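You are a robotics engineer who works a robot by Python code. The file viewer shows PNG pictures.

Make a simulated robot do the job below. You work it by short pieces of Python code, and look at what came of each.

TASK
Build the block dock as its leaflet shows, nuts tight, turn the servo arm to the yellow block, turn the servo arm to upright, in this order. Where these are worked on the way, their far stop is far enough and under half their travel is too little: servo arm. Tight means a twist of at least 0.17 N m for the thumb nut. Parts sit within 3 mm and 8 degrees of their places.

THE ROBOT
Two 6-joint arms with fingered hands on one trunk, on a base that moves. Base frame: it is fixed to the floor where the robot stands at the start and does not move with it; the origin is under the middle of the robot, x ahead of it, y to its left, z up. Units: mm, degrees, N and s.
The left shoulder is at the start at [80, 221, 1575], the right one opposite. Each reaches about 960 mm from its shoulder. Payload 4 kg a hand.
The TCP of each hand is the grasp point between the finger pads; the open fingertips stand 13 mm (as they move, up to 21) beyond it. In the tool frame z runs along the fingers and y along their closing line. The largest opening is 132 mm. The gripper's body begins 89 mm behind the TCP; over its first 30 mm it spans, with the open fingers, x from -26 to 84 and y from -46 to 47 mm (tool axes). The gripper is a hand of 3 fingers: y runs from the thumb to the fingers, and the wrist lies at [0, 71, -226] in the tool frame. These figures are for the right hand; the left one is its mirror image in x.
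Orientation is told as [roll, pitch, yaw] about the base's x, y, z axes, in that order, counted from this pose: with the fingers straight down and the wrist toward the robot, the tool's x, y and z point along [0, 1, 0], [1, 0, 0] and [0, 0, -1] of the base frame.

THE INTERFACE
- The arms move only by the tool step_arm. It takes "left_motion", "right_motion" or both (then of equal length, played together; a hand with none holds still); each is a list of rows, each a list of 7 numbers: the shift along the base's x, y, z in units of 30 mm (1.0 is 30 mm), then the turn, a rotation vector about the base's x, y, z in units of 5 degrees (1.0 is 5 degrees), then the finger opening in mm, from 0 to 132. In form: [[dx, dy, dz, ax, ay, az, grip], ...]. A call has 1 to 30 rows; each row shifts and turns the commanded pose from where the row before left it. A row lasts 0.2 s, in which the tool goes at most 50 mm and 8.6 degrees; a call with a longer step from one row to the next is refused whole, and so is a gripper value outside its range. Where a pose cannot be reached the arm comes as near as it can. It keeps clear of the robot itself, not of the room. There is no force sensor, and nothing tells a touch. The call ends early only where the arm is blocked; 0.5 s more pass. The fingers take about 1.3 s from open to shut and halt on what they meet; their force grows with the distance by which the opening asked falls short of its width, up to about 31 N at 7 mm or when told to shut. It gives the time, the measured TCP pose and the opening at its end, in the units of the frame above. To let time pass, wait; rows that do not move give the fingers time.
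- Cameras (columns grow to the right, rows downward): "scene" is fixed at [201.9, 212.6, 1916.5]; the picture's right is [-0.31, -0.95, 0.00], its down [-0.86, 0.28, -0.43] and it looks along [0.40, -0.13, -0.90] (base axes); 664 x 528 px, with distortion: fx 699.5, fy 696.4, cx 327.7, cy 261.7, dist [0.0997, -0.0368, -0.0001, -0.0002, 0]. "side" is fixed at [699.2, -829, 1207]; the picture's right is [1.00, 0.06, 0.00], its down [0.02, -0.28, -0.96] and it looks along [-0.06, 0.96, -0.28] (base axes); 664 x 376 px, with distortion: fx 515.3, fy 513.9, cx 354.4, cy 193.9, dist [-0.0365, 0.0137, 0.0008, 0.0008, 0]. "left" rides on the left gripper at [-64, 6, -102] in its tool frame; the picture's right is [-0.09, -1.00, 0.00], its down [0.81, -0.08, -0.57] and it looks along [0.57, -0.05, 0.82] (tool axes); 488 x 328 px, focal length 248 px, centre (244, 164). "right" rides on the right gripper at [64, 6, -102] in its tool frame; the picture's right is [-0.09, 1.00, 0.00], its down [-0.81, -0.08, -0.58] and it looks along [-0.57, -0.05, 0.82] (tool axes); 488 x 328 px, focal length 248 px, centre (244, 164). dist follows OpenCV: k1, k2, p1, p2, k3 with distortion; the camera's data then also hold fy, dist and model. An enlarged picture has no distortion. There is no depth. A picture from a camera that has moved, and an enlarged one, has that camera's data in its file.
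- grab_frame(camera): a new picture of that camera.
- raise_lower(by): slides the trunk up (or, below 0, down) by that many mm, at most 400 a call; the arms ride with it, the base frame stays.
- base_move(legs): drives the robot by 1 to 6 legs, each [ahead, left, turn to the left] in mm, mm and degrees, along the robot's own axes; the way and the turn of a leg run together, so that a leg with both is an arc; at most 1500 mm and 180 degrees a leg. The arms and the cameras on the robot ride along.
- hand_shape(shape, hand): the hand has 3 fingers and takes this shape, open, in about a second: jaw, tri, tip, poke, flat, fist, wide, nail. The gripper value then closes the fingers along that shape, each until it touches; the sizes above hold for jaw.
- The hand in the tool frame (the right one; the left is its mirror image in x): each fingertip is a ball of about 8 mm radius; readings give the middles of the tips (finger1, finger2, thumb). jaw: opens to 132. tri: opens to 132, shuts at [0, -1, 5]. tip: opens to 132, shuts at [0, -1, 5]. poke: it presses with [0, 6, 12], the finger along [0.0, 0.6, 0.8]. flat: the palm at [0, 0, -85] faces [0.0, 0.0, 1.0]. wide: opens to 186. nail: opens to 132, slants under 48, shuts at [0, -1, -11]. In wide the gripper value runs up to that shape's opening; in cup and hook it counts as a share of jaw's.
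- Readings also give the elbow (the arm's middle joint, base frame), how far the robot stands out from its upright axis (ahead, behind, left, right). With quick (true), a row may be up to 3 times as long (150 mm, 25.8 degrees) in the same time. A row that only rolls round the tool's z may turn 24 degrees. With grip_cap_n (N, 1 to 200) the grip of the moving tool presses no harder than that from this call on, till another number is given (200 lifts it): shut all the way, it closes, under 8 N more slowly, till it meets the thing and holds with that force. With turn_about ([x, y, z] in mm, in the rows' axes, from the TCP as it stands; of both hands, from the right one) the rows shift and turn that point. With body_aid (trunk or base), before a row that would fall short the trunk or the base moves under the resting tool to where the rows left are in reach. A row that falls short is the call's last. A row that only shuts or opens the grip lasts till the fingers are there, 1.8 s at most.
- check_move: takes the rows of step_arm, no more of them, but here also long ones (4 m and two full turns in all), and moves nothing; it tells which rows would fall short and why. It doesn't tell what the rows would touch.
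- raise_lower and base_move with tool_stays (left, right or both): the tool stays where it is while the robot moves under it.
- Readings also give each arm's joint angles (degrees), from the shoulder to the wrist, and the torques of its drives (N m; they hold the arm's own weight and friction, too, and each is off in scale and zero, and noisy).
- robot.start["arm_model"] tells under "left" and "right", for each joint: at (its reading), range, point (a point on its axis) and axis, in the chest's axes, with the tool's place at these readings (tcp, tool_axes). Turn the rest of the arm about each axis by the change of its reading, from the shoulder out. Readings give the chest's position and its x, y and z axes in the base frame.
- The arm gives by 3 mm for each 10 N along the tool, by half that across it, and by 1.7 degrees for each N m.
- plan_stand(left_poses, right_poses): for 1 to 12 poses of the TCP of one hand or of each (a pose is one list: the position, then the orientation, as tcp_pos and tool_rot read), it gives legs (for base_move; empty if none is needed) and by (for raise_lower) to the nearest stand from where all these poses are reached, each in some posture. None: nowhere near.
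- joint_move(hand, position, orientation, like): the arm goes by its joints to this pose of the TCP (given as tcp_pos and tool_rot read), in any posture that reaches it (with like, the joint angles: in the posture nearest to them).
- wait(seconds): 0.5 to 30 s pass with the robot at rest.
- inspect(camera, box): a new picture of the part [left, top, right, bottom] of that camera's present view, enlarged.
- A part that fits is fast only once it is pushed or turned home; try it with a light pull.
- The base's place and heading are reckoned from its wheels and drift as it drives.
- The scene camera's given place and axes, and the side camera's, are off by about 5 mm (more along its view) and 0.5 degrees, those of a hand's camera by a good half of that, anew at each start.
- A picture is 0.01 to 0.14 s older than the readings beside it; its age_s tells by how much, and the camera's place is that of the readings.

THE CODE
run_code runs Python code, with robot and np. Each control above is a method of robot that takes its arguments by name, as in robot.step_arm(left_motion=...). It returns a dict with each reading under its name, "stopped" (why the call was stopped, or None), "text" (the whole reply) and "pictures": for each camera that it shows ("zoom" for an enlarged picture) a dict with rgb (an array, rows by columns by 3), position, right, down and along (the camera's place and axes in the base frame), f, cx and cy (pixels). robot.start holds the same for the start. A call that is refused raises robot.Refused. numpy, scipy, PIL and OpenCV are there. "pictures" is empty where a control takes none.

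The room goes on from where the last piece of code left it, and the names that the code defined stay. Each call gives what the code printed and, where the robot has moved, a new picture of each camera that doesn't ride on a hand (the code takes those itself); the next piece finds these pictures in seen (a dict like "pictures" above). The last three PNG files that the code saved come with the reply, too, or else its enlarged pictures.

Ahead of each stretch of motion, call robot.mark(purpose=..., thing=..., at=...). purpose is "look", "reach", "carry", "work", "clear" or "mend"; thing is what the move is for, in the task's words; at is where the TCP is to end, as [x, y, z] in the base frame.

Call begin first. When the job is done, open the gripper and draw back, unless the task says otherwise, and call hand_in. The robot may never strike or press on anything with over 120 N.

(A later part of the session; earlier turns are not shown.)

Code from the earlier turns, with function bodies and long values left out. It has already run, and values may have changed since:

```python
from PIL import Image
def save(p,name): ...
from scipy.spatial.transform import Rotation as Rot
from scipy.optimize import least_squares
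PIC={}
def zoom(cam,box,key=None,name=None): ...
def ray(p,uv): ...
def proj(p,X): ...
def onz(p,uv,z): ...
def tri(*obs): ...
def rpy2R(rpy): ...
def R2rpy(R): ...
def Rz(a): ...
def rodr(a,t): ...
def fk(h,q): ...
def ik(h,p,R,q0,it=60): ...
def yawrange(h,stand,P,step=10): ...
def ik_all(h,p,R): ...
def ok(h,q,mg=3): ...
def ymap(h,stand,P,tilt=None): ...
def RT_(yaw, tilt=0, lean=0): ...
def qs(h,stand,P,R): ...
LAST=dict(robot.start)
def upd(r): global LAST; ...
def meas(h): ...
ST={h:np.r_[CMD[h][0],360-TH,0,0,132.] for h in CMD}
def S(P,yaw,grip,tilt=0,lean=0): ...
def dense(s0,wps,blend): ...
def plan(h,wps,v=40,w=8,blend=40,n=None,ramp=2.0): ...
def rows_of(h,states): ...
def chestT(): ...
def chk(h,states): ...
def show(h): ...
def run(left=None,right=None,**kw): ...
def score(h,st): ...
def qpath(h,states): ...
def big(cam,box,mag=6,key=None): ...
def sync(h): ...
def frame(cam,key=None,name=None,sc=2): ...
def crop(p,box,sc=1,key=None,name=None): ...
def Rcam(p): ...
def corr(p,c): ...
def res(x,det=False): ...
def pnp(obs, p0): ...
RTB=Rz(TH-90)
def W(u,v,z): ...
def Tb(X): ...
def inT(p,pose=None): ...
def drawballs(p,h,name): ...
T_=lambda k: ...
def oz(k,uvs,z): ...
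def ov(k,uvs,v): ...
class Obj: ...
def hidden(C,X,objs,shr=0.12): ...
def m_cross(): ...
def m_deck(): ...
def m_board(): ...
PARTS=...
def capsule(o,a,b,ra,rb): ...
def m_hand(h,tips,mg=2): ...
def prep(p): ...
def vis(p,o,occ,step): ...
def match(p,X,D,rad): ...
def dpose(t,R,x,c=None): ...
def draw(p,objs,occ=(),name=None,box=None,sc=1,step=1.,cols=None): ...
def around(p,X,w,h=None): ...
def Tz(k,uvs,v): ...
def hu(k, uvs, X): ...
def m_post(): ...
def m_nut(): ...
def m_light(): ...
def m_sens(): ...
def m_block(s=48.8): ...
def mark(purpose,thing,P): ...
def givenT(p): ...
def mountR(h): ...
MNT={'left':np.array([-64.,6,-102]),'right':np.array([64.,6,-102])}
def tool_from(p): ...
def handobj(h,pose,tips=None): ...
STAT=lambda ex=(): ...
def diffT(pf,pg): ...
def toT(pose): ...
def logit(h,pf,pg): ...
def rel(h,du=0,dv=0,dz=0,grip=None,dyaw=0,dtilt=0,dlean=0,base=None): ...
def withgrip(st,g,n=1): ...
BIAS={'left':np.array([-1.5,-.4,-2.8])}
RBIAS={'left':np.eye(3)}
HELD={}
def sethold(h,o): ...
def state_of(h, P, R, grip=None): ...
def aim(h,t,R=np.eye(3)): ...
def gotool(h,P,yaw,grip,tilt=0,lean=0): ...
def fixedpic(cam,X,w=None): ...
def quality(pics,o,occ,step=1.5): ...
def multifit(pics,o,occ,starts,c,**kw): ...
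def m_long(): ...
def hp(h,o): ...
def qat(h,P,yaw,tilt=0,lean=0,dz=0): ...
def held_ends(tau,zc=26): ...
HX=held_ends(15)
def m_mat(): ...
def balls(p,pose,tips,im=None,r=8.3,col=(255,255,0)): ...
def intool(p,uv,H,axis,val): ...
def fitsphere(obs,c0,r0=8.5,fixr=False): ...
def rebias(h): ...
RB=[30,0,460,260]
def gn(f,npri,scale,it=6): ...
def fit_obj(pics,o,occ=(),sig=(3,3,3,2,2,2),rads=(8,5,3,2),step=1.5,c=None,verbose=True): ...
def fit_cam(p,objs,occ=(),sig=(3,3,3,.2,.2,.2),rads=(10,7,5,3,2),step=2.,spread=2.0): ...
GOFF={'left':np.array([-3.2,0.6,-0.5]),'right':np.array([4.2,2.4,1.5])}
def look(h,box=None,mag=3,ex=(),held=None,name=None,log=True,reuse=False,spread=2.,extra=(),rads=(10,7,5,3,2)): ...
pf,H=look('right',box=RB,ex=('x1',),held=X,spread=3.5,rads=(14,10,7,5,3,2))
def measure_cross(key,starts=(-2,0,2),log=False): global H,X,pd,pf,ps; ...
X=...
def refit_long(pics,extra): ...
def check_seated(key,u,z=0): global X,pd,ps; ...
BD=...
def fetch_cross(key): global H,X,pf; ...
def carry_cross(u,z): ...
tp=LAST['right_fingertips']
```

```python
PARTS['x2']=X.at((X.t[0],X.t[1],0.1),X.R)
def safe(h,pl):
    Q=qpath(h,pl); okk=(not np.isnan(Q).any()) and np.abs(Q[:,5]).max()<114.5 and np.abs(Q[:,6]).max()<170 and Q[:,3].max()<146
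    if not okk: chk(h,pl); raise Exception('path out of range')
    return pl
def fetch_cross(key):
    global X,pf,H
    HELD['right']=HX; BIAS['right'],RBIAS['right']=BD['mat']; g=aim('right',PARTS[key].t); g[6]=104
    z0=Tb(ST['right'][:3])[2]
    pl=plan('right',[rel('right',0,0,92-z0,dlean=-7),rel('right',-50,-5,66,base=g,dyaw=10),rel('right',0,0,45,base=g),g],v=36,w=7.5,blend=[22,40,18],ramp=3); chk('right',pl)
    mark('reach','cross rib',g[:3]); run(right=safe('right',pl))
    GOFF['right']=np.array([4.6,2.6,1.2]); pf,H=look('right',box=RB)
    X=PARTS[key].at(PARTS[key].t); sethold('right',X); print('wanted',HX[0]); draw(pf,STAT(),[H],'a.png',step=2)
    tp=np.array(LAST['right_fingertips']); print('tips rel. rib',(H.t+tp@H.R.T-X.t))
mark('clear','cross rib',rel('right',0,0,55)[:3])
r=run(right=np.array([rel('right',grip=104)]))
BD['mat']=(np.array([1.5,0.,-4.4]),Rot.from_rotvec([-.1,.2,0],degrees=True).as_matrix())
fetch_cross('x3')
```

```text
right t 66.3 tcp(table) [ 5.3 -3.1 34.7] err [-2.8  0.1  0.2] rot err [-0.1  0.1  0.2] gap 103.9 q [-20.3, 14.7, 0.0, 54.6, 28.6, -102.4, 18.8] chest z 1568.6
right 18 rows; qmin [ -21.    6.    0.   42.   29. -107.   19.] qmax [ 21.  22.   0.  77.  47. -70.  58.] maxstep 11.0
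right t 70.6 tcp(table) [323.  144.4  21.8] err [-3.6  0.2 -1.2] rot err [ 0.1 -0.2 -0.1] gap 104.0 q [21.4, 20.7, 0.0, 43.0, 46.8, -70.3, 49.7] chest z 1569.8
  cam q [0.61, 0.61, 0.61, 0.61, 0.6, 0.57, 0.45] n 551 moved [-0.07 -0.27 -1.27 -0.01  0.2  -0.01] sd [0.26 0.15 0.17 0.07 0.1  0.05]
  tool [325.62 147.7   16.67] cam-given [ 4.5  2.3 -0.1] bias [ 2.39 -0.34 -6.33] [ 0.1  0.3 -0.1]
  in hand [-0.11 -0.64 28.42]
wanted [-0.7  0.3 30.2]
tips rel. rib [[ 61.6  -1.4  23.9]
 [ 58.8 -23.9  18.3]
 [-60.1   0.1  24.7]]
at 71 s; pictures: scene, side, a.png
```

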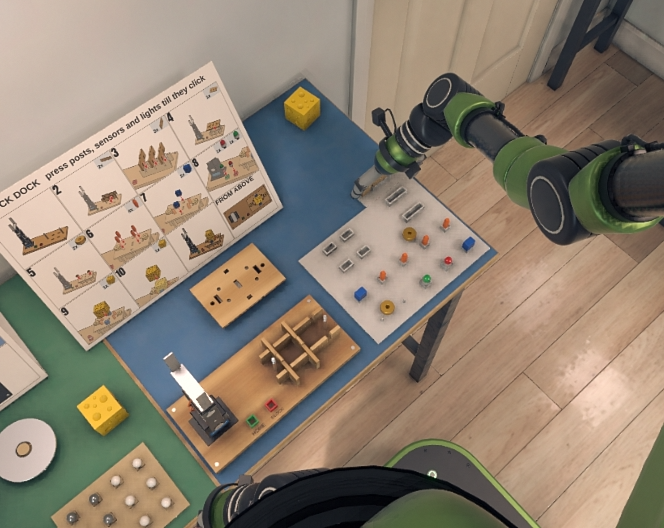

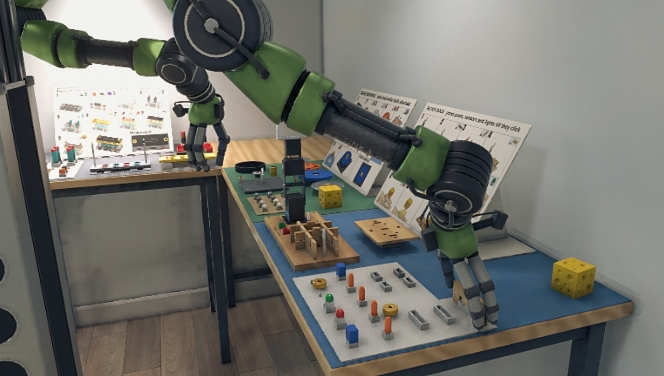

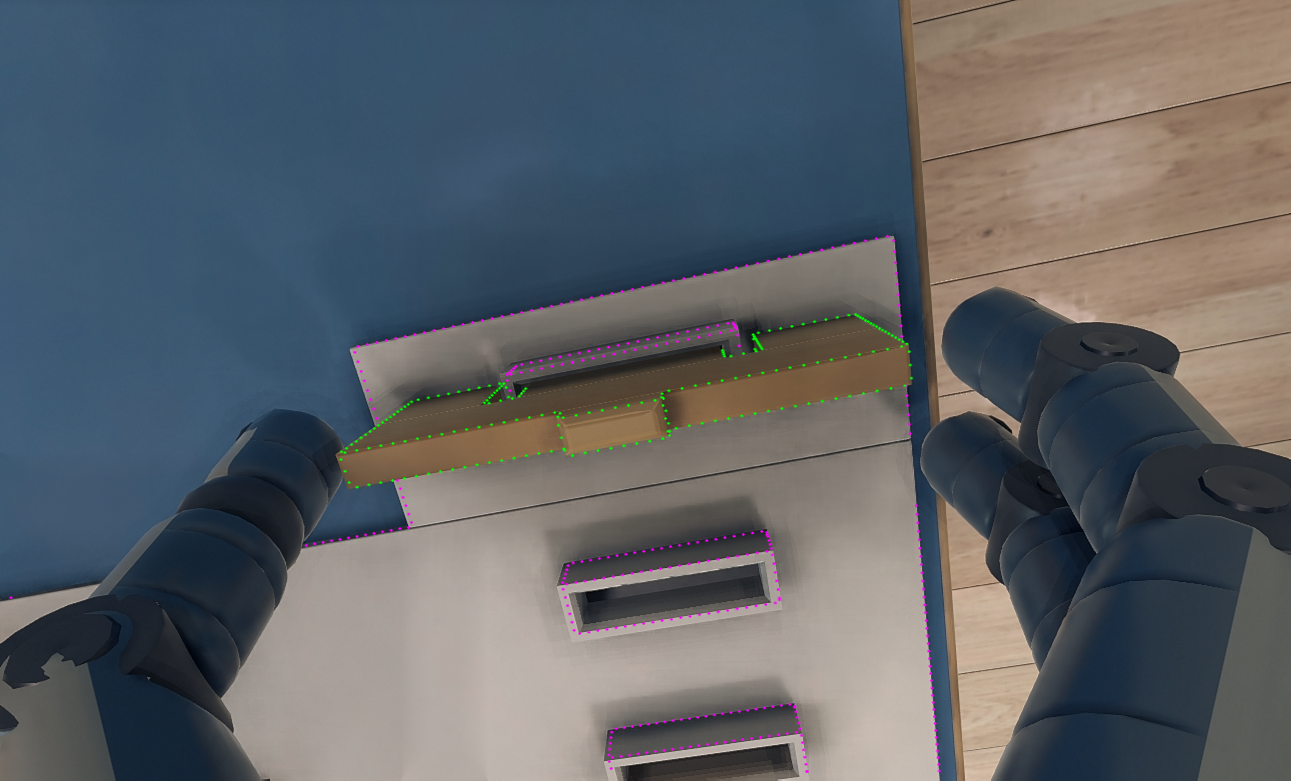

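```python
r=run(right=np.array([rel('right',grip=85.3)])); print(LAST['right_fingertips'])
HELD['right']=(HELD['right'][0]+[0,1.6,0],HELD['right'][1])
BD['dock']=(np.array([0.8,-0.3,-4.2]),Rot.from_rotvec([.2,-.2,.15],degrees=True).as_matrix())
BIAS['right'],RBIAS['right']=BD['dock']; hov=aim('right',(41,0,42),Rz(89.7))
pl=plan('right',[rel('right',0,0,24),rel('right',-25,-8,78,dyaw=10),rel('right',8,42,31,base=hov,dyaw=-12,dlean=-9),rel('right',0,4,24,base=hov,dlean=-6),hov],v=32,w=7,blend=[12,50,25,10],ramp=3); chk('right',pl)
for s in pl[-8:]:
    R=RTB.T@RT_(*s[3:6]); t=Tb(s[:3])+BIAS['right']+R@HELD['right'][0]; Rp=R@HELD['right'][1]; print((t-45*Rp[:,0]).round(),(t+45*Rp[:,0]).round(),qpath('right',[s])[0,5].round(1))
print(robot.check_move(right_motion=rows_of('right',pl))['text'])
```

```text
right t 72.1 tcp(table) [322.7 145.7  21.5] err [-2.4  0.6 -1.5] rot err [ 0.1  0.  -0. ] gap 79.5 q [21.4, 20.7, 0.0, 43.0, 46.8, -70.3, 49.7] chest z 1569.8
[[11.6, 50.9, 5.2], [-11.2, 41.8, 5.1], [-1.0, -50.7, 4.0]]
right 18 rows; qmin [ -15.    6.    0.   45.   27. -113.   18.] qmax [ 21.  20.   0.  80.  46. -71.  56.] maxstep 8.0
[99. 40. 67.] [149. 114.  77.] -103.3
[79. 28. 67.] [120. 107.  78.] -104.5
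[59. 15. 67.] [90. 99. 79.] -105.6
[43.  0. 66.] [65. 87. 78.] -107.2
[ 40. -21.  64.] [51. 68. 74.] -110.2
[ 40. -39.  57.] [43. 50. 63.] -112.6
[ 40. -44.  46.] [42. 46. 47.] -112.9
[ 41. -45.  42.] [41. 45. 42.] -112.8
every row is in reach
right fingertips at the last pose, as now bent (base frame): [[636.0, 119.0, 879.0], [634.0, 95.0, 873.0], [541.0, 79.0, 879.0]]
at 72 s; pictures: scene, side
```

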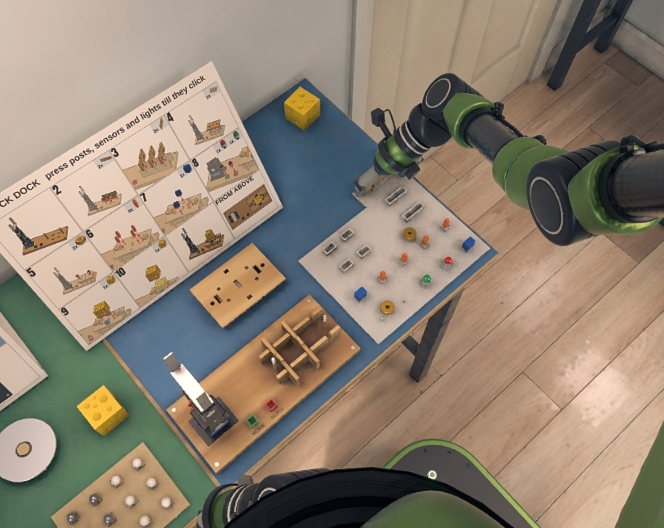

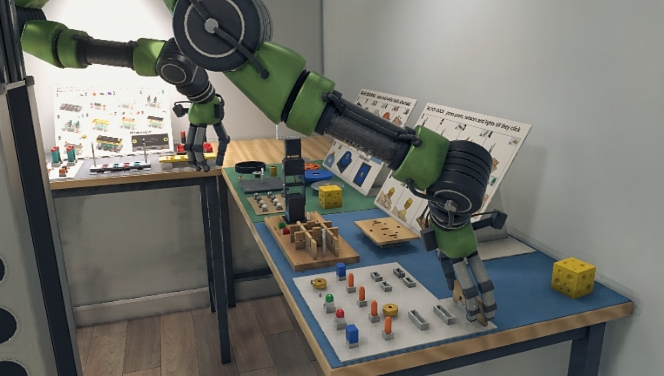

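```python
mark('carry','cross rib',aim('right',(42,0,0),Rz(90))[:3]); r=run(right=pl); print(LAST['right_fingertips'])
GOFF['right']=np.array([2.0,3.6,1.]); measure_cross('x3',starts=(-3,0,3),log=True)
```

```text
right t 76.2 tcp(table) [47.1 -4.  73.7] err [-3.1  0.2 -0. ] rot err [ 0.   0.1 -0. ] gap 83.0 q [-14.8, 9.4, 0.0, 68.7, 27.3, -112.6, 18.5] chest z 1569.4
[[11.6, 50.9, 5.2], [-12.4, 48.0, 4.9], [0.0, -51.9, 4.1]]
  cam q [0.74, 0.74, 0.74, 0.74, 0.74, 0.32, 0.28] n 1026 moved [-0.04 -0.31  0.46  0.53 -0.36 -0.02] sd [0.16 0.15 0.08 0.05 0.05 0.02]
  tool [48.62 -0.96 68.54] cam-given [2.  3.3 1.5] bias [ 1.36 -0.05 -5.18] [ 0.5 -0.1  0. ]
  q 0.624 [41.75 -0.38 41.84] [-0.54  0.7  89.69]
  q 0.624 [41.75 -0.38 41.84] [-0.54  0.7  89.69]
  q 0.624 [41.75 -0.38 41.84] [-0.54  0.7  89.69]
  in hand [-0.19  0.21 27.58]
at 76 s; pictures: scene, side, a.png, b.png
```

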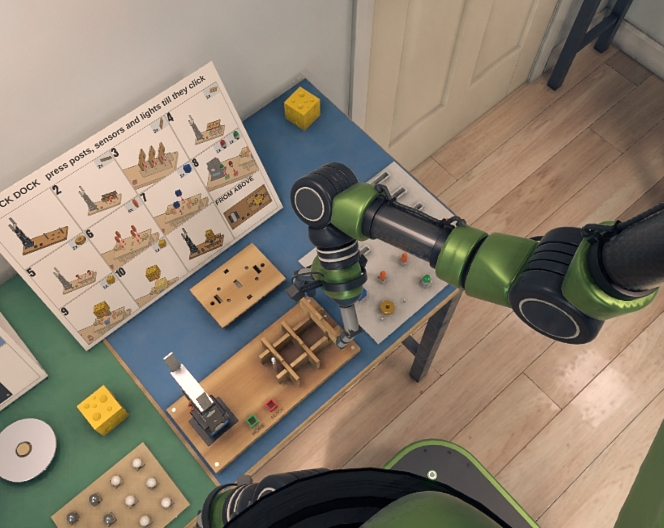

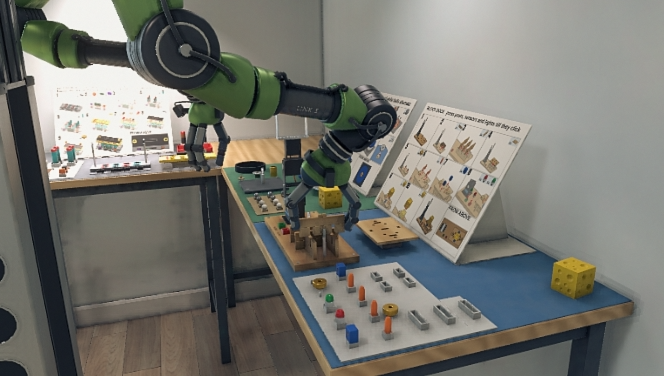

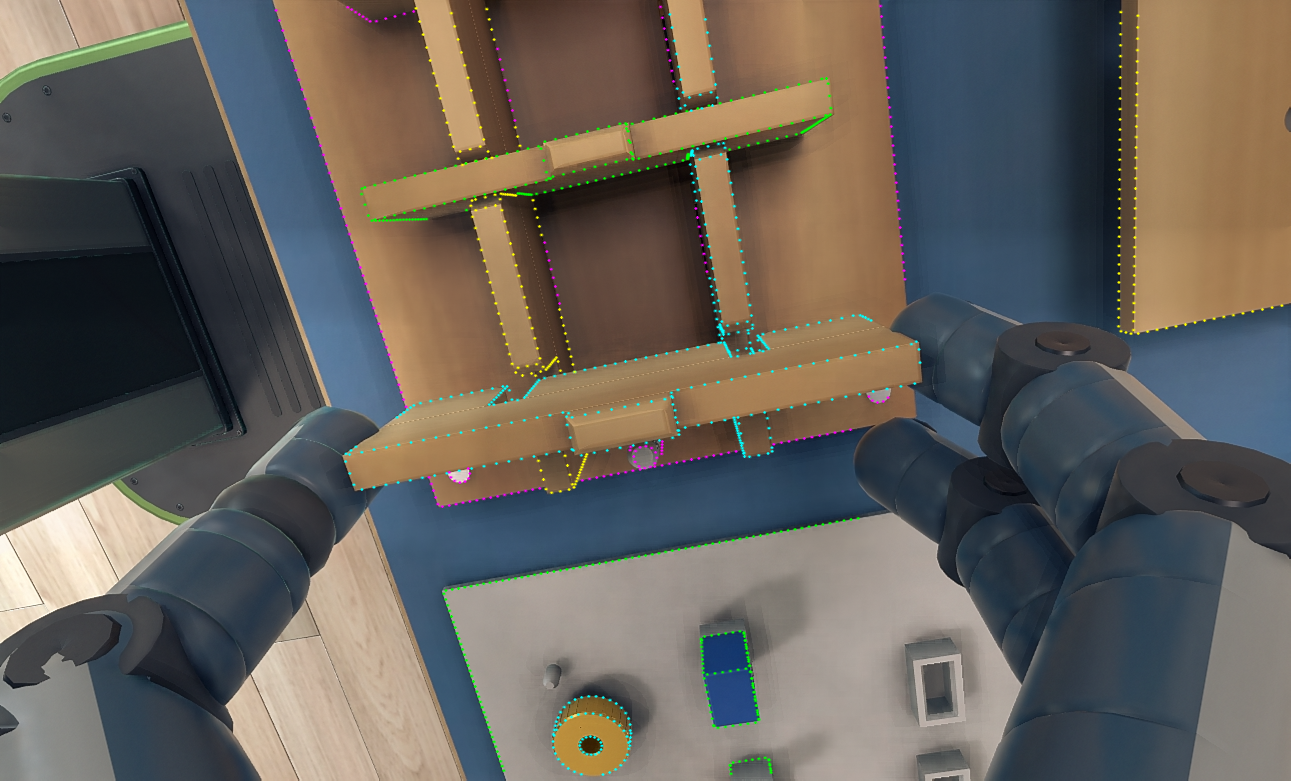

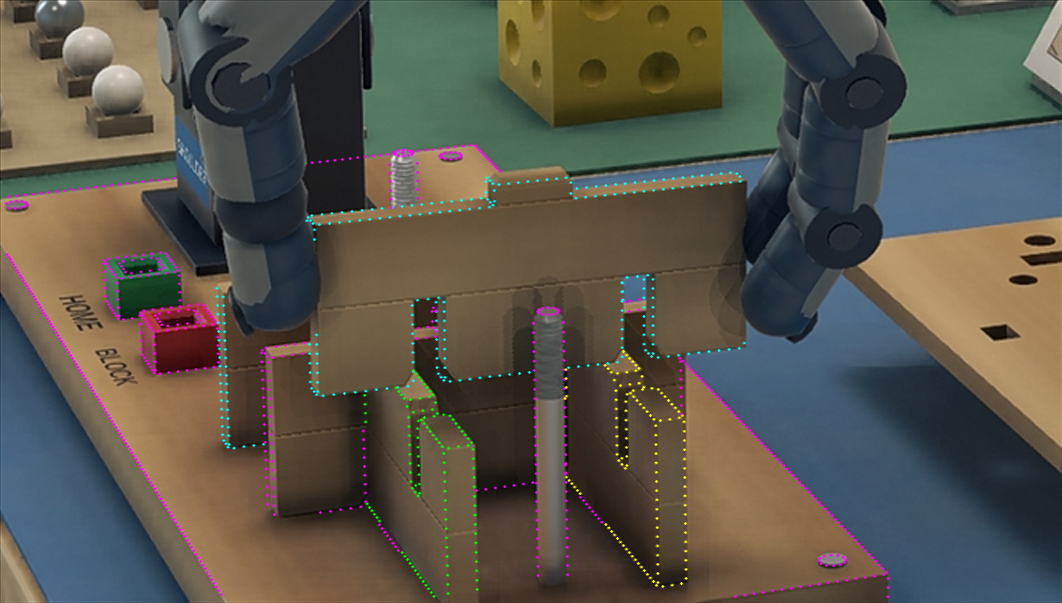

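```python
r=run(right=plan('right',[aim('right',(41.9,0.3,38),Rz(89.7)),aim('right',(41.9,0.7,22),Rz(89.7))],v=7,w=2.5,blend=2))
measure_cross('x3',starts=(0,))
```

```text
right t 77.6 tcp(table) [45.6 -2.1 54. ] err [-2.   2.   0.2] rot err [-0.1 -0.3  0.1] gap 83.0 q [-14.7, 10.1, 0.0, 64.5, 26.6, -108.7, 16.2] chest z 1569.4
  cam q [0.7, 0.7, 0.7, 0.7, 0.7, 0.7, 0.43] n 911 moved [-0.84 -1.19  0.53  0.44 -0.42  0.05] sd [0.14 0.12 0.07 0.04 0.05 0.03]
  tool [48.52 -0.77 49.1 ] cam-given [1.2 2.4 1.5] bias [ 0.86 -0.61 -4.71] [ 0.6 -0.3  0.1]
  q 0.650 [41.37  0.18 22.69] [-0.07 -0.13 89.83]
  q 0.649 [41.37  0.18 22.69] [-0.07 -0.13 89.83]
  q 0.649 [41.38  0.18 22.69] [-0.07 -0.13 89.83]
  in hand [-0.03  0.19 27.38]
at 78 s; pictures: scene, side, a.png, b.png
```

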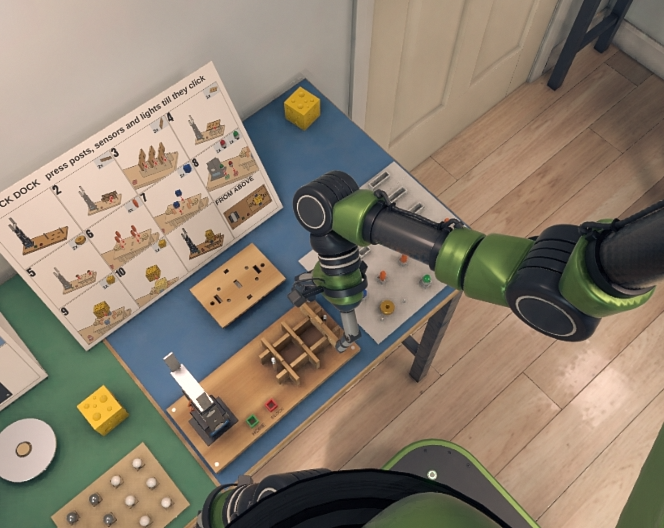

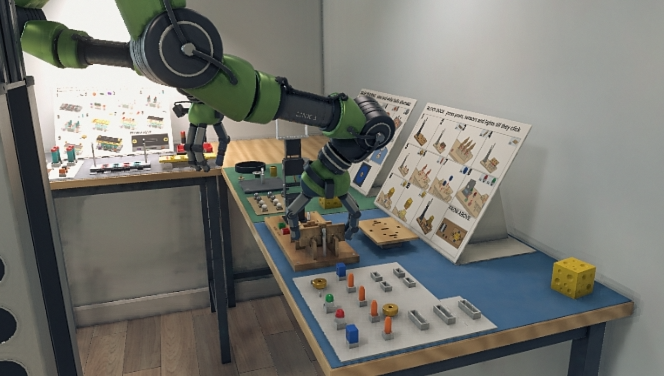

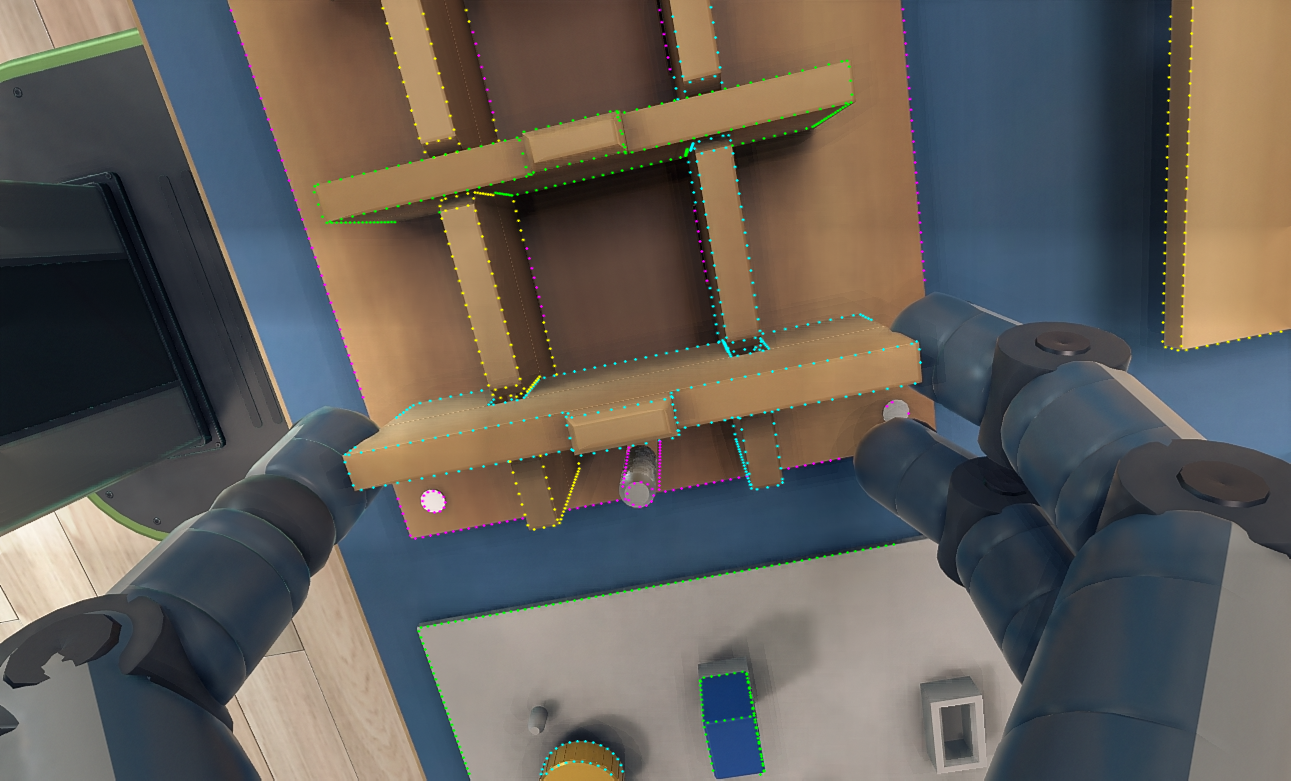

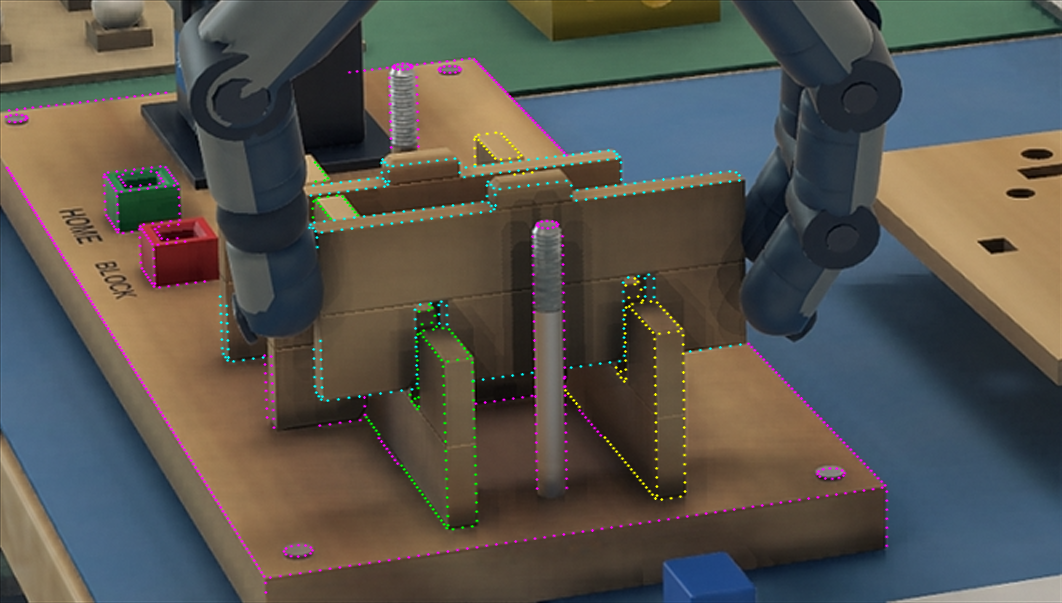

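```python
r=run(right=plan('right',[aim('right',(41.8,0.4,-0.3),Rz(89.8))],v=5,w=2.5))
measure_cross('x3',starts=(0,))
```

```text
right t 79.3 tcp(table) [46.8 -1.9 31.1] err [-2.   1.3  0.3] rot err [-0.1 -0.4  0.1] gap 82.9 q [-14.5, 11.9, 0.0, 57.8, 25.9, -104.5, 13.8] chest z 1569.4
  cam q [0.63, 0.63, 0.63, 0.63, 0.63, 0.54, 0.45] n 814 moved [-1.85 -1.33  0.73  0.4  -0.46  0.13] sd [0.11 0.1  0.07 0.04 0.05 0.03]
  tool [49.85 -0.51 26.24] cam-given [0.2 2.3 1.7] bias [ 1.74 -0.64 -4.58] [ 0.8 -0.5  0.2]
  q 0.620 [42.53  0.37  0.03] [-0.28 -0.09 89.96]
  q 0.617 [42.54  0.37  0.03] [-0.29 -0.09 89.96]
  q 0.488 [42.42  0.36 -2.17] [ 0.77 -0.18 89.93]
  in hand [ 0.22  0.09 27.22]
at 79 s; pictures: scene, side, a.png, b.png
```

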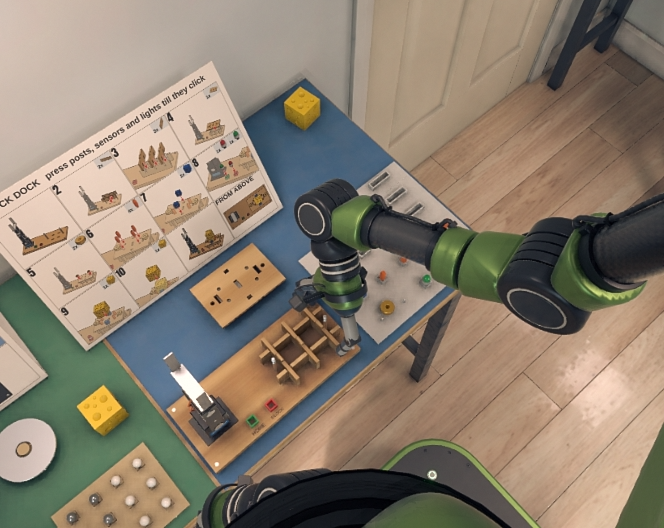

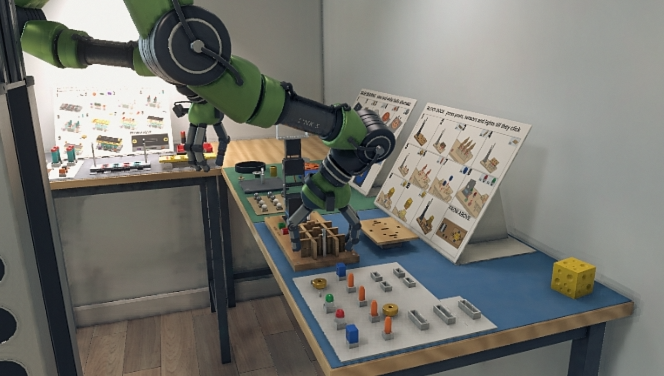

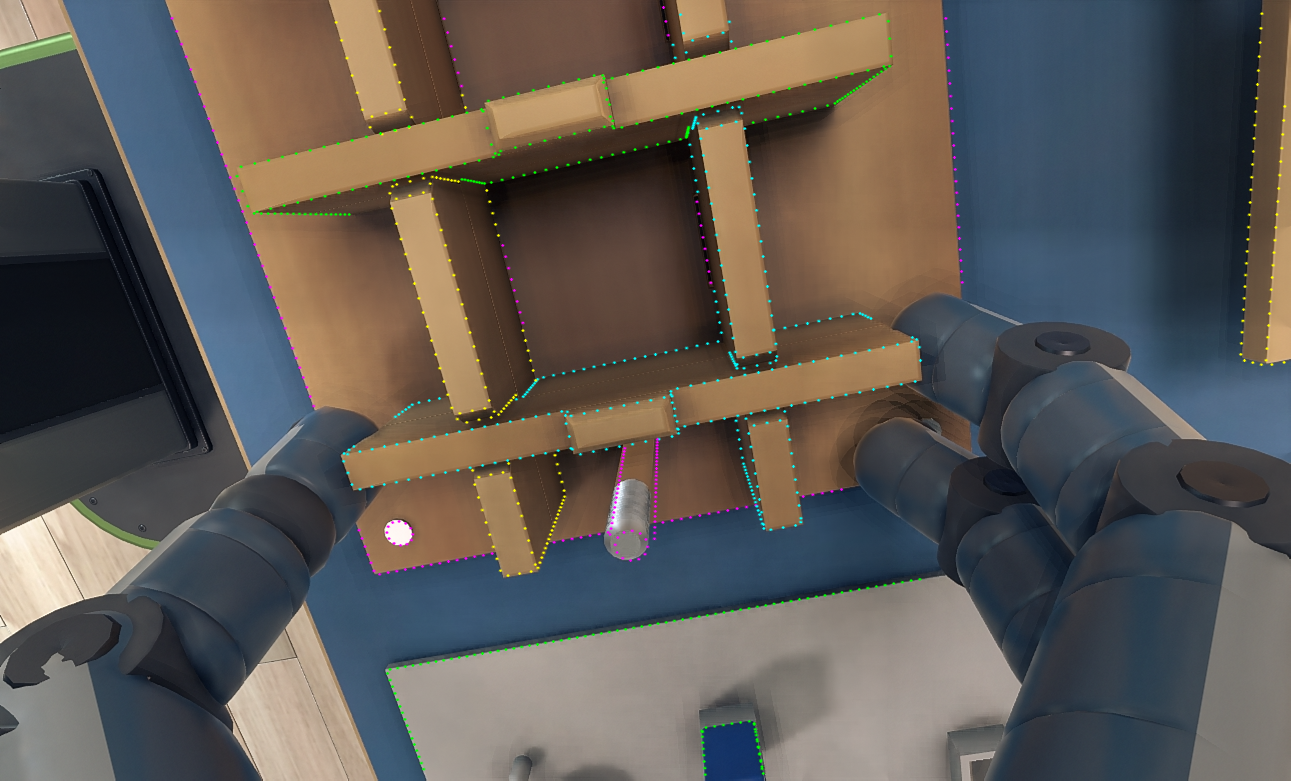

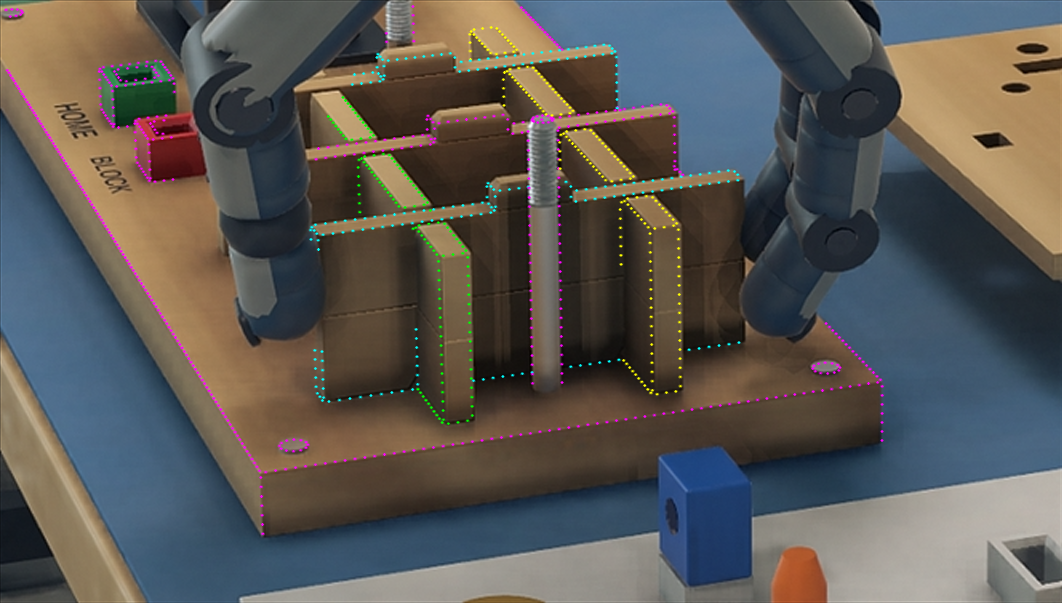

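```python
PARTS['x3']=X
pl_=frame('left',None,'a.png')
Pl,Rl=toT(meas('left')); pd2=fixedpic('side',Pl+[0,0,10]); crop(pd2,[170,40,500,330],3,'t3','b.png')
print(LAST['left_fingertips'])
```

```text
[[-11.9, 27.2, 4.8], [12.7, 28.0, 5.2], [0.3, -29.3, 4.2]]
at 79 s; pictures: a.png, b.png
```

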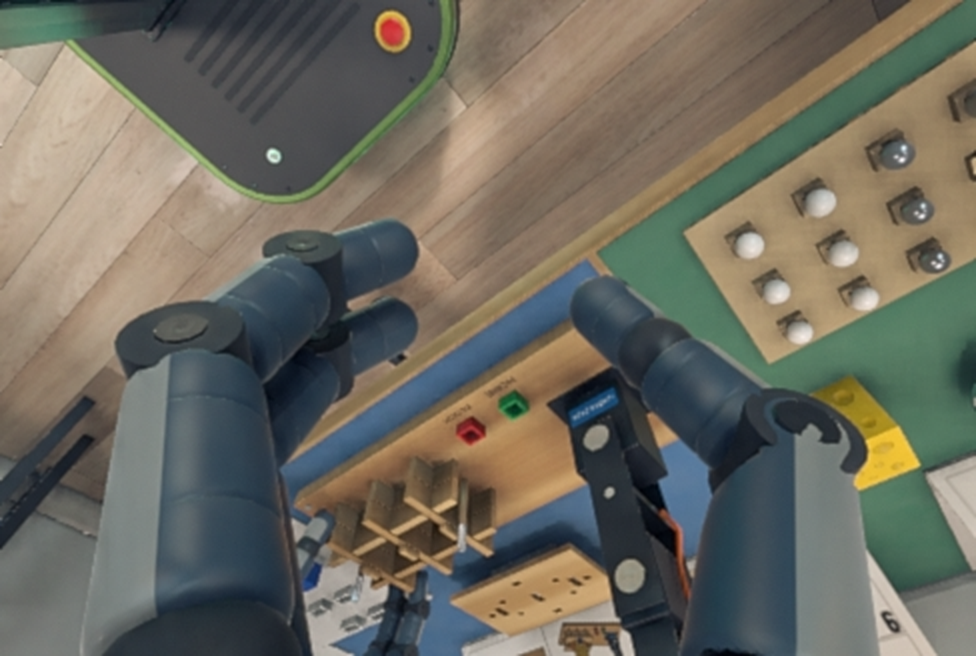

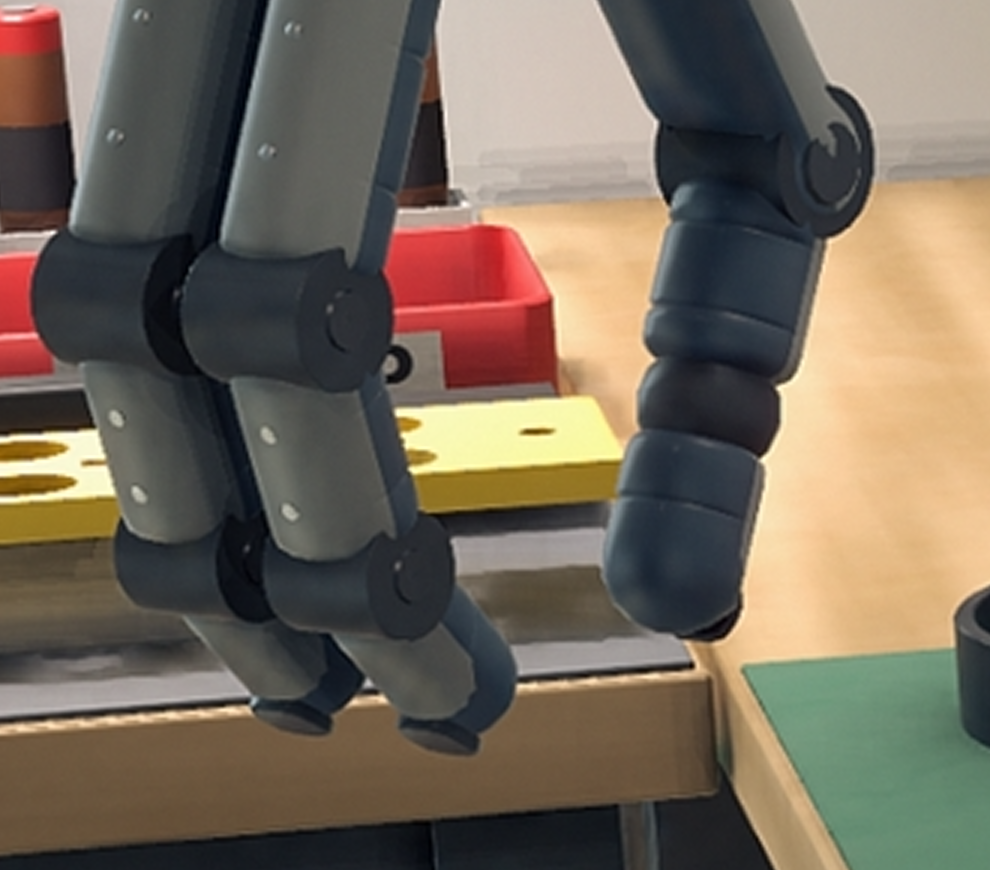

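```python
lt=big('left',[150,95,340,195],6,'lt'); save(lt,'a.png'); print(lt['rgb'].shape)
def tipfit(p,h,tips,m0,arcs):
    # fit the camera's place in the tool frame to the front outlines of the three tips
    rad=[8.0,8.0,9.1]; m=np.array(m0,float); dy=np.zeros(3)
    def cam(m): return inT(p,(m,mountR(h)))
    for R_ in(14,9,6,4,3):
        obs=[]
        for i,t in enumerate(tips):
            q=cam(m); c=np.array(t)+[0,dy[i],0]; d=c-m; D=np.linalg.norm(d); d/=D; a=q['right']-d*(d@q['right']); a/=np.linalg.norm(a); b=np.cross(d,a)
            th=np.radians(np.linspace(*arcs[i],40)); e=np.outer(np.cos(th),a)+np.outer(np.sin(th),b); X=c+rad[i]*e; Dd=-np.outer(np.sin(th),a)+np.outer(np.cos(th),b)
            uv,n,w=match(q,X,Dd,R_); obs.append((uv,w))
        def f(x):
            q=cam(x[:3]); r=[]
            for i,(uv,w) in enumerate(obs):
                c=np.array(tips[i])+[0,x[3+i],0]; r+=[ww*(np.linalg.norm(np.cross(c-x[:3],ray(q,u_)[1]))-rad[i])*10 for u_,ww in zip(uv,w)]
            return np.r_[r,x[3:]/0.3]
        s=least_squares(f,np.r_[m,dy],loss='soft_l1'); m,dy=s.x[:3],s.x[3:]
    print(h,'mount',m.round(2),'dy',dy,'med',np.median(np.abs(s.fun)).round(2)); return m
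ml=tipfit(lt,'left',[[-12,27.6,5.4],[12,27.6,5.4],[0,-29,3.8]],[-63,7,-104],[(-65,45),(-65,45),(150,265)])
Image.fromarray(balls(inT(lt,(ml,mountR('left'))),(np.zeros(3),np.eye(3)),[[-12,27.6,5.4],[12,27.6,5.4],[0,-29,3.8]],r=8)).save('a.png')
tipfit(PIC['l1t'],'left',[[-12,33,5.4],[12,33,5.4],[0,-34,3.8]],[-63,7,-104],[(-65,45),(-65,45),(150,265)])
tipfit(PIC['r1t'],'right',[[12,33,5.4],[-12,33,5.4],[0,-34,3.8]],[66,8,-107],[(135,245),(135,245),(-85,30)])
```

```text
(601, 1141, 3)
left mount [ -69.8    7.7 -108.2] dy [ 0.5  0.  -0.9] med 0.45
left mount [ -71.5    7.9 -110.2] dy [ 0.   0.8 -1.6] med 0.68
right mount [  67.6    7.7 -110.7] dy [ 0.1  0.3 -1.2] med 0.65
at 79 s; pictures: a.png
```

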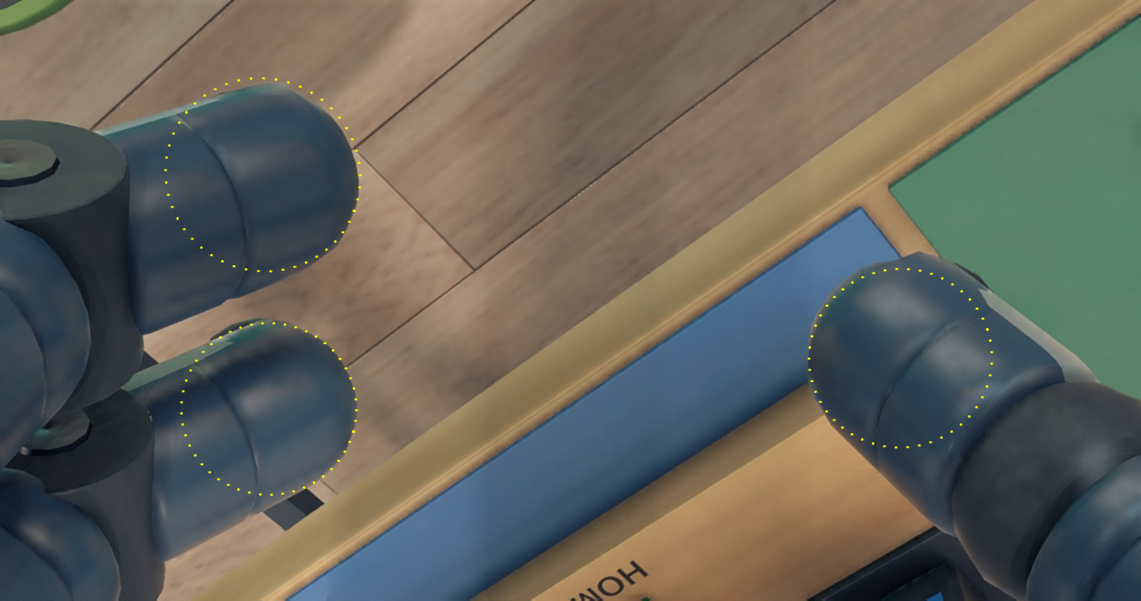

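```python
MNT['left']=np.array([-68.3,8.1,-105.8])
print('leaflet foot',tri((T_('Sr'),(0,0)),(T_('Dr'),(0,0)))[0] if False else onz(T_('Dr'),(718,200),-13.5))
Rl=Rot.from_euler('x',-0.8,degrees=True).as_matrix(); Rt=RTB.T@RT_(180,0,-0.8)
HD=(np.array([6.5,-0.5,1.2]),Rt.T); HELD['left']=HD
BIAS['left']=np.array([-1.7+4.3,-0.4+2.1,-2.8-3.8]); RBIAS['left']=Rot.from_rotvec([0,0.2,0.1],degrees=True).as_matrix()
g=aim('left',PARTS['deck'].t); g[6]=104; print(Tb(g[:3]),g[3:],qat('left',Tb(g[:3]),180))
hov=rel('left',0,0,26,base=g)
pl=plan('left',[S(W(-50,-140,140),195,70),rel('left',0,-30,75,base=hov),hov],blend=[90,40],ramp=3); chk('left',pl)
print(np.array([Tb(s[:3]) for s in pl]).T.round())
print(robot.check_move(left_motion=rows_of('left',np.vstack([pl,g])))['text'])
for y in(225,235,250,270,300,330,360,380,400,420,450,480,510,530): print(y,'R',qat('right',(54,0,61),y),'L',qat('right',(-54,0,61),y),'n2',qat('right',(287,36,8),y),'n1',qat('right',(159,-41,8),y))
```

```text
leaflet foot [153.9 235.5 -13.5]
[-17.1 152.9  24. ] [179.9   0.2  -0.8 104. ] [ -25.   24.   39.  -33.  -31. -131.]
left 16 rows; qmin [ -48.  -40.    0.   52.  -39.  -78. -144.] qmax [ -23.   20.    0.  124.  -22.  -38. -100.] maxstep 11.0
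[[-224. -205. -174. -136. -100.  -69.  -49.  -39.  -34.  -30.  -25.  -20.  -17.  -17.  -17.  -17.]
 [-179. -174. -167. -159. -146. -123.  -91.  -53.  -15.   23.   61.   99.  130.  143.  151.  153.]
 [ 150.  149.  147.  145.  143.  140.  137.  135.  133.  131.  129.  125.  103.   74.   56.   50.]]
every row is in reach
left fingertips at the last pose, as now bent (base frame): [[678.0, 212.0, 825.0], [688.0, 190.0, 826.0], [735.0, 224.0, 826.0]]
225 R [-21.  -7.  86.  22. -45. 145.] L [-37.   1.  78.   9. -40. 166.] n2 [ 19.   2.  67.  43. -58.  96.] n1 [ -3. -13.  82.  38. -45. 115.]
235 R [-19.  -6.  85.  30. -50. 130.] L [-35.   2.  77.  20. -43. 149.] n2 [ 19.   4.  65.  43. -65.  87.] n1 [ -1. -11.  81.  42. -52. 104.]
250 R [-17.  -4.  83.  37. -59. 113.] L [-33.   3.  75.  31. -50. 128.] n2 [ 20.   7.  61.  42. -74.  76.] n1 [  1.  -9.  79.  43. -63.  91.]
270 R [-15.  -0.  80.  41. -72.  94.] L [-30.   6.  72.  39. -62. 106.] n2 [ 19.  12.  55.  37. -84.  61.] n1 [  2.  -5.  75.  41. -76.  75.]
300 R [-15.   6.  73.  38. -91.  71.] L [-29.  12.  64.  41. -81.  80.] n2 [ 16.  18.  46.  26. -95.  38.] n1 [ -0.   0.  70.  34. -92.  54.]
330 R [ -18.   11.   66.   29. -105.   48.] L [-30.  19.  54.  34. -95.  56.] n2 [  12.   23.   38.   11. -100.   15.] n1 [  -4.    5.   64.   21. -103.   32.]
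360 R [ -22.   15.   60.   15. -113.   22.] L [ -33.   25.   44.   21. -104.   31.] n2 [   8.   24.   37.   -6. -100.   -8.] n1 [  -9.    7.   61.    6. -108.    9.]
380 R [ -25.   16.   59.    3. -115.    4.] L [ -36.   28.   40.   10. -107.   15.] n2 [  5.  22.  40. -16. -99. -23.] n1 [ -13.    7.   61.   -5. -108.   -7.]
400 R [ -28.   15.   60.   -9. -114.  -14.] L [ -38.   29.   39.   -1. -107.   -2.] n2 [  2.  18.  46. -26. -95. -38.] n1 [ -16.    6.   63.  -16. -106.  -23.]
420 R [ -31.   14.   62.  -20. -111.  -31.] L [ -41.   28.   41.  -13. -106.  -19.] n2 [  0.  14.  52. -34. -88. -53.] n1 [ -20.    3.   66.  -25. -101.  -39.]
450 R [ -34.    9.   68.  -33. -100.  -56.] L [ -45.   23.   49.  -28. -100.  -44.] n2 [ -1.   7.  61. -42. -74. -76.] n1 [-23.  -1.  71. -36. -88. -60.]
480 R [-36.   3.  75. -40. -85. -79.] L [-47.  16.  59. -38. -89. -68.] n2 [   1.    1.   68.  -42.  -55. -101.] n1 [-24.  -7.  77. -42. -71. -82.]
510 R [ -35.   -2.   82.  -39.  -66. -103.] L [-47.   9.  68. -41. -72. -92.] n2 [   5.   -3.   73.  -27.  -36. -139.] n1 [ -21.  -12.   82.  -41.  -50. -108.]
530 R [ -32.   -5.   85.  -33.  -53. -124.] L [ -46.    5.   73.  -38.  -59. -111.] n2 [  9.  -3.  73.   0. -30. 180.] n1 [ -17.  -14.   84.  -29.  -36. -135.]
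at 79 s; pictures: scene, side
```

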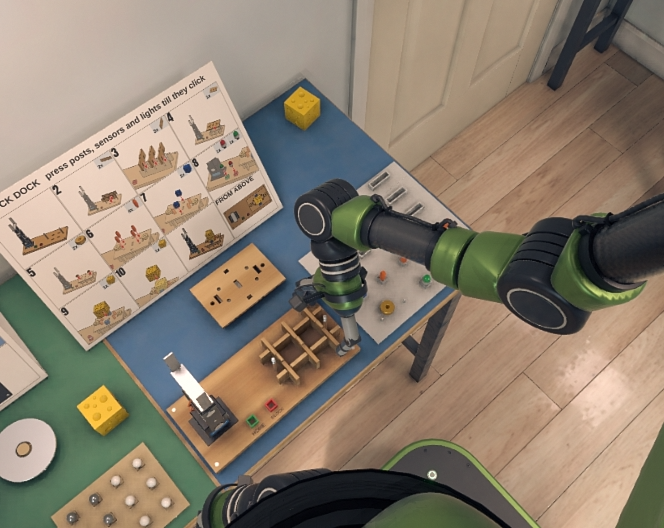

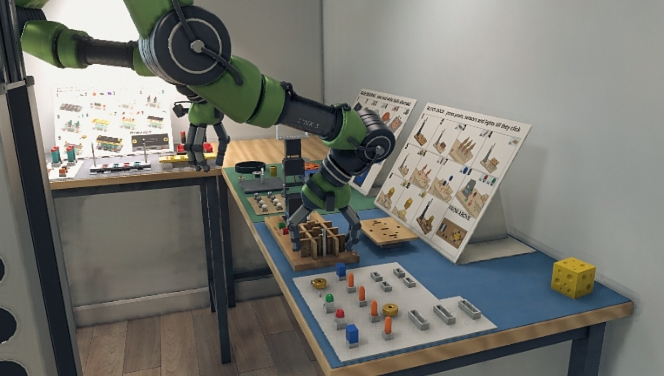

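```python
mark('clear','cross rib',rel('right',0,0,55)[:3])
r=run(right=np.array([rel('right',grip=102)]))
BIAS['right']=np.array([2.,-0.2,-4.6]); RBIAS['right']=np.eye(3)
nh=gotool('right',PARTS['nut2'].t+[2,0,42],450,36)
pr=plan('right',[rel('right',0,0,62,dlean=-8),gotool('right',(210,22,86),385,50,0,-4),nh],v=36,w=8,blend=[20,60],ramp=3); chk('right',pr)
pl=plan('left',[S(W(-50,-140,140),195,70),rel('left',0,-30,75,base=hov),hov],blend=[90,40],ramp=3,n=len(pr))
print(np.array([Tb(s[:3]) for s in pr]).T.round())
mark('reach','deck',g[:3]); r=run(left=safe('left',pl),right=safe('right',pr))
LB=[30,0,460,260]
pf,H=look('left',box=LB,name='a.png'); print(LAST['left_fingertips'])
```

```text
right t 80.9 tcp(table) [47.1 -2.1 31.2] err [-2.2  1.1  0.4] rot err [ 0.1  0.2 -0. ] gap 102.9 q [-14.3, 12.2, 0.0, 57.3, 26.1, -104.7, 13.5] chest z 1569.4
right 18 rows; qmin [ -15.    3.    0.   59.  -41. -120.  -82.] qmax [ -1.  12.   0.  80.  26. -80.  19.] maxstep 10.0
[[ 48.  48.  49.  78. 111. 145. 175. 198. 215. 227. 237. 246. 255. 264. 273. 281. 285. 287.]
 [  0.   0.   0.   4.   9.  13.  18.  21.  24.  26.  27.  29.  30.  32.  34.  35.  36.  36.]
 [ 36.  53.  81.  92.  92.  91.  90.  88.  84.  80.  75.  71.  66.  61.  56.  52.  50.  49.]]
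right 18 rows; qmin [ -15.    3.    0.   59.  -41. -120.  -82.] qmax [ -1.  12.   0.  80.  26. -80.  19.] maxstep 10.0
Traceback (most recent call last):
  File "code76", line 9, in <module>
    mark('reach','deck',g[:3]); r=run(left=safe('left',pl),right=safe('right',pr))
                                                                 ~~~~^^^^^^^^^^^^
  File "code68", line 5, in safe
    if not okk: chk(h,pl); raise Exception('path out of range')
                           ^^^^^^^^^^^^^^^^^^^^^^^^^^^^^^^^^^^^
Exception: path out of range
at 81 s; pictures: scene, side
```

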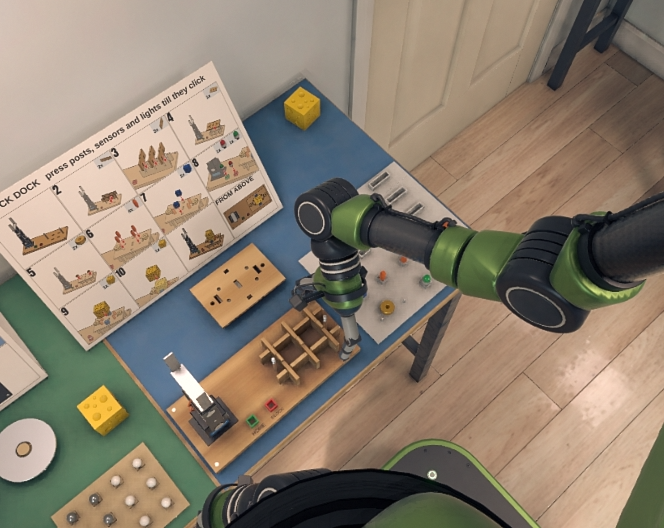

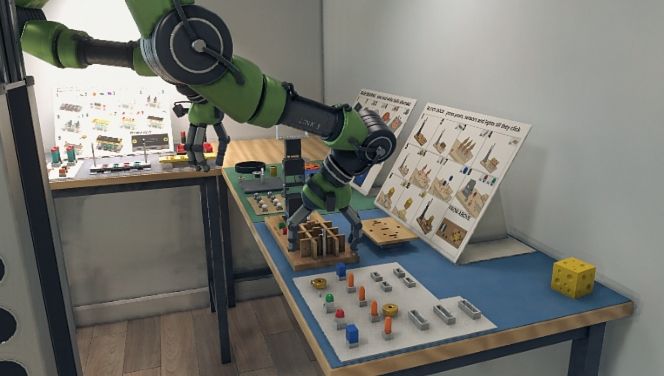

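```python
pr=plan('right',[rel('right',0,0,36,dlean=-5),gotool('right',(130,10,60),352,80,8,-8),gotool('right',(255,32,58),385,44,0,-3),nh],v=36,w=8,blend=[14,50,40],ramp=3); chk('right',pr)
pl=plan('left',[S(W(-50,-140,140),195,70),rel('left',0,-30,75,base=hov),hov],blend=[90,40],ramp=3,n=len(pr))
print(np.array([np.r_[Tb(s[:3]),s[3],s[6]] for s in pr]).T.round())
r=run(left=safe('left',pl),right=safe('right',pr))
LB=[30,0,460,260]
pf,H=look('left',box=LB,name='a.png'); print(LAST['left_fingertips'])
```

```text
right 19 rows; qmin [ -15.    3.    0.   60.  -41. -114.  -82.] qmax [  0.  11.   0.  75.  26. -80.  17.] maxstep 10.0
[[ 48.  48.  69. 103. 137. 170. 198. 225. 244. 256. 261. 265. 269. 273. 277. 281. 284. 286. 287.]
 [  0.   0.   3.   7.  12.  18.  22.  27.  31.  32.  33.  34.  34.  34.  35.  35.  36.  36.  36.]
 [ 37.  54.  66.  65.  65.  64.  63.  63.  62.  61.  59.  58.  56.  55.  53.  51.  50.  49.  49.]
 [353. 353. 353. 353. 356. 363. 370. 378. 385. 393. 400. 408. 416. 423. 431. 439. 445. 449. 450.]
 [102. 102.  96.  87.  77.  68.  60.  52.  47.  43.  42.  41.  40.  39.  38.  37.  37.  36.  36.]]
left t 85.2 tcp(table) [-15.9 152.4  49.7] err [-0.5 -1.2 -0.3] rot err [-0.1  0.1  0.1] gap 105.8 q [-25.1, 19.3, 0.0, 52.4, -25.8, -38.2, -138.6] chest z 1569.4
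right t 85.2 tcp(table) [286.5  33.3  48.1] err [-2.6  0.4 -0.8] rot err [-0.2 -0.1  0. ] gap 36.9 q [-1.2, 2.4, 0.0, 74.8, -40.9, -80.6, -81.1] chest z 1569.4
  cam q [0.82, 0.82, 0.82, 0.82, 0.82, 0.82, 0.82] n 606 moved [-0.53 -0.55 -0.43  0.    0.12 -0.03] sd [0.12 0.17 0.1  0.06 0.05 0.03]
  tool [-14.41 154.24  44.27] cam-given [-3.7  0.1 -0.9] bias [ 2.7   1.31 -5.71] [-0.1  0.2  0. ]
[[-12.4, 59.3, 5.8], [11.8, 59.5, 5.9], [-0.2, -61.2, 4.5]]
at 85 s; pictures: scene, side, a.png
```

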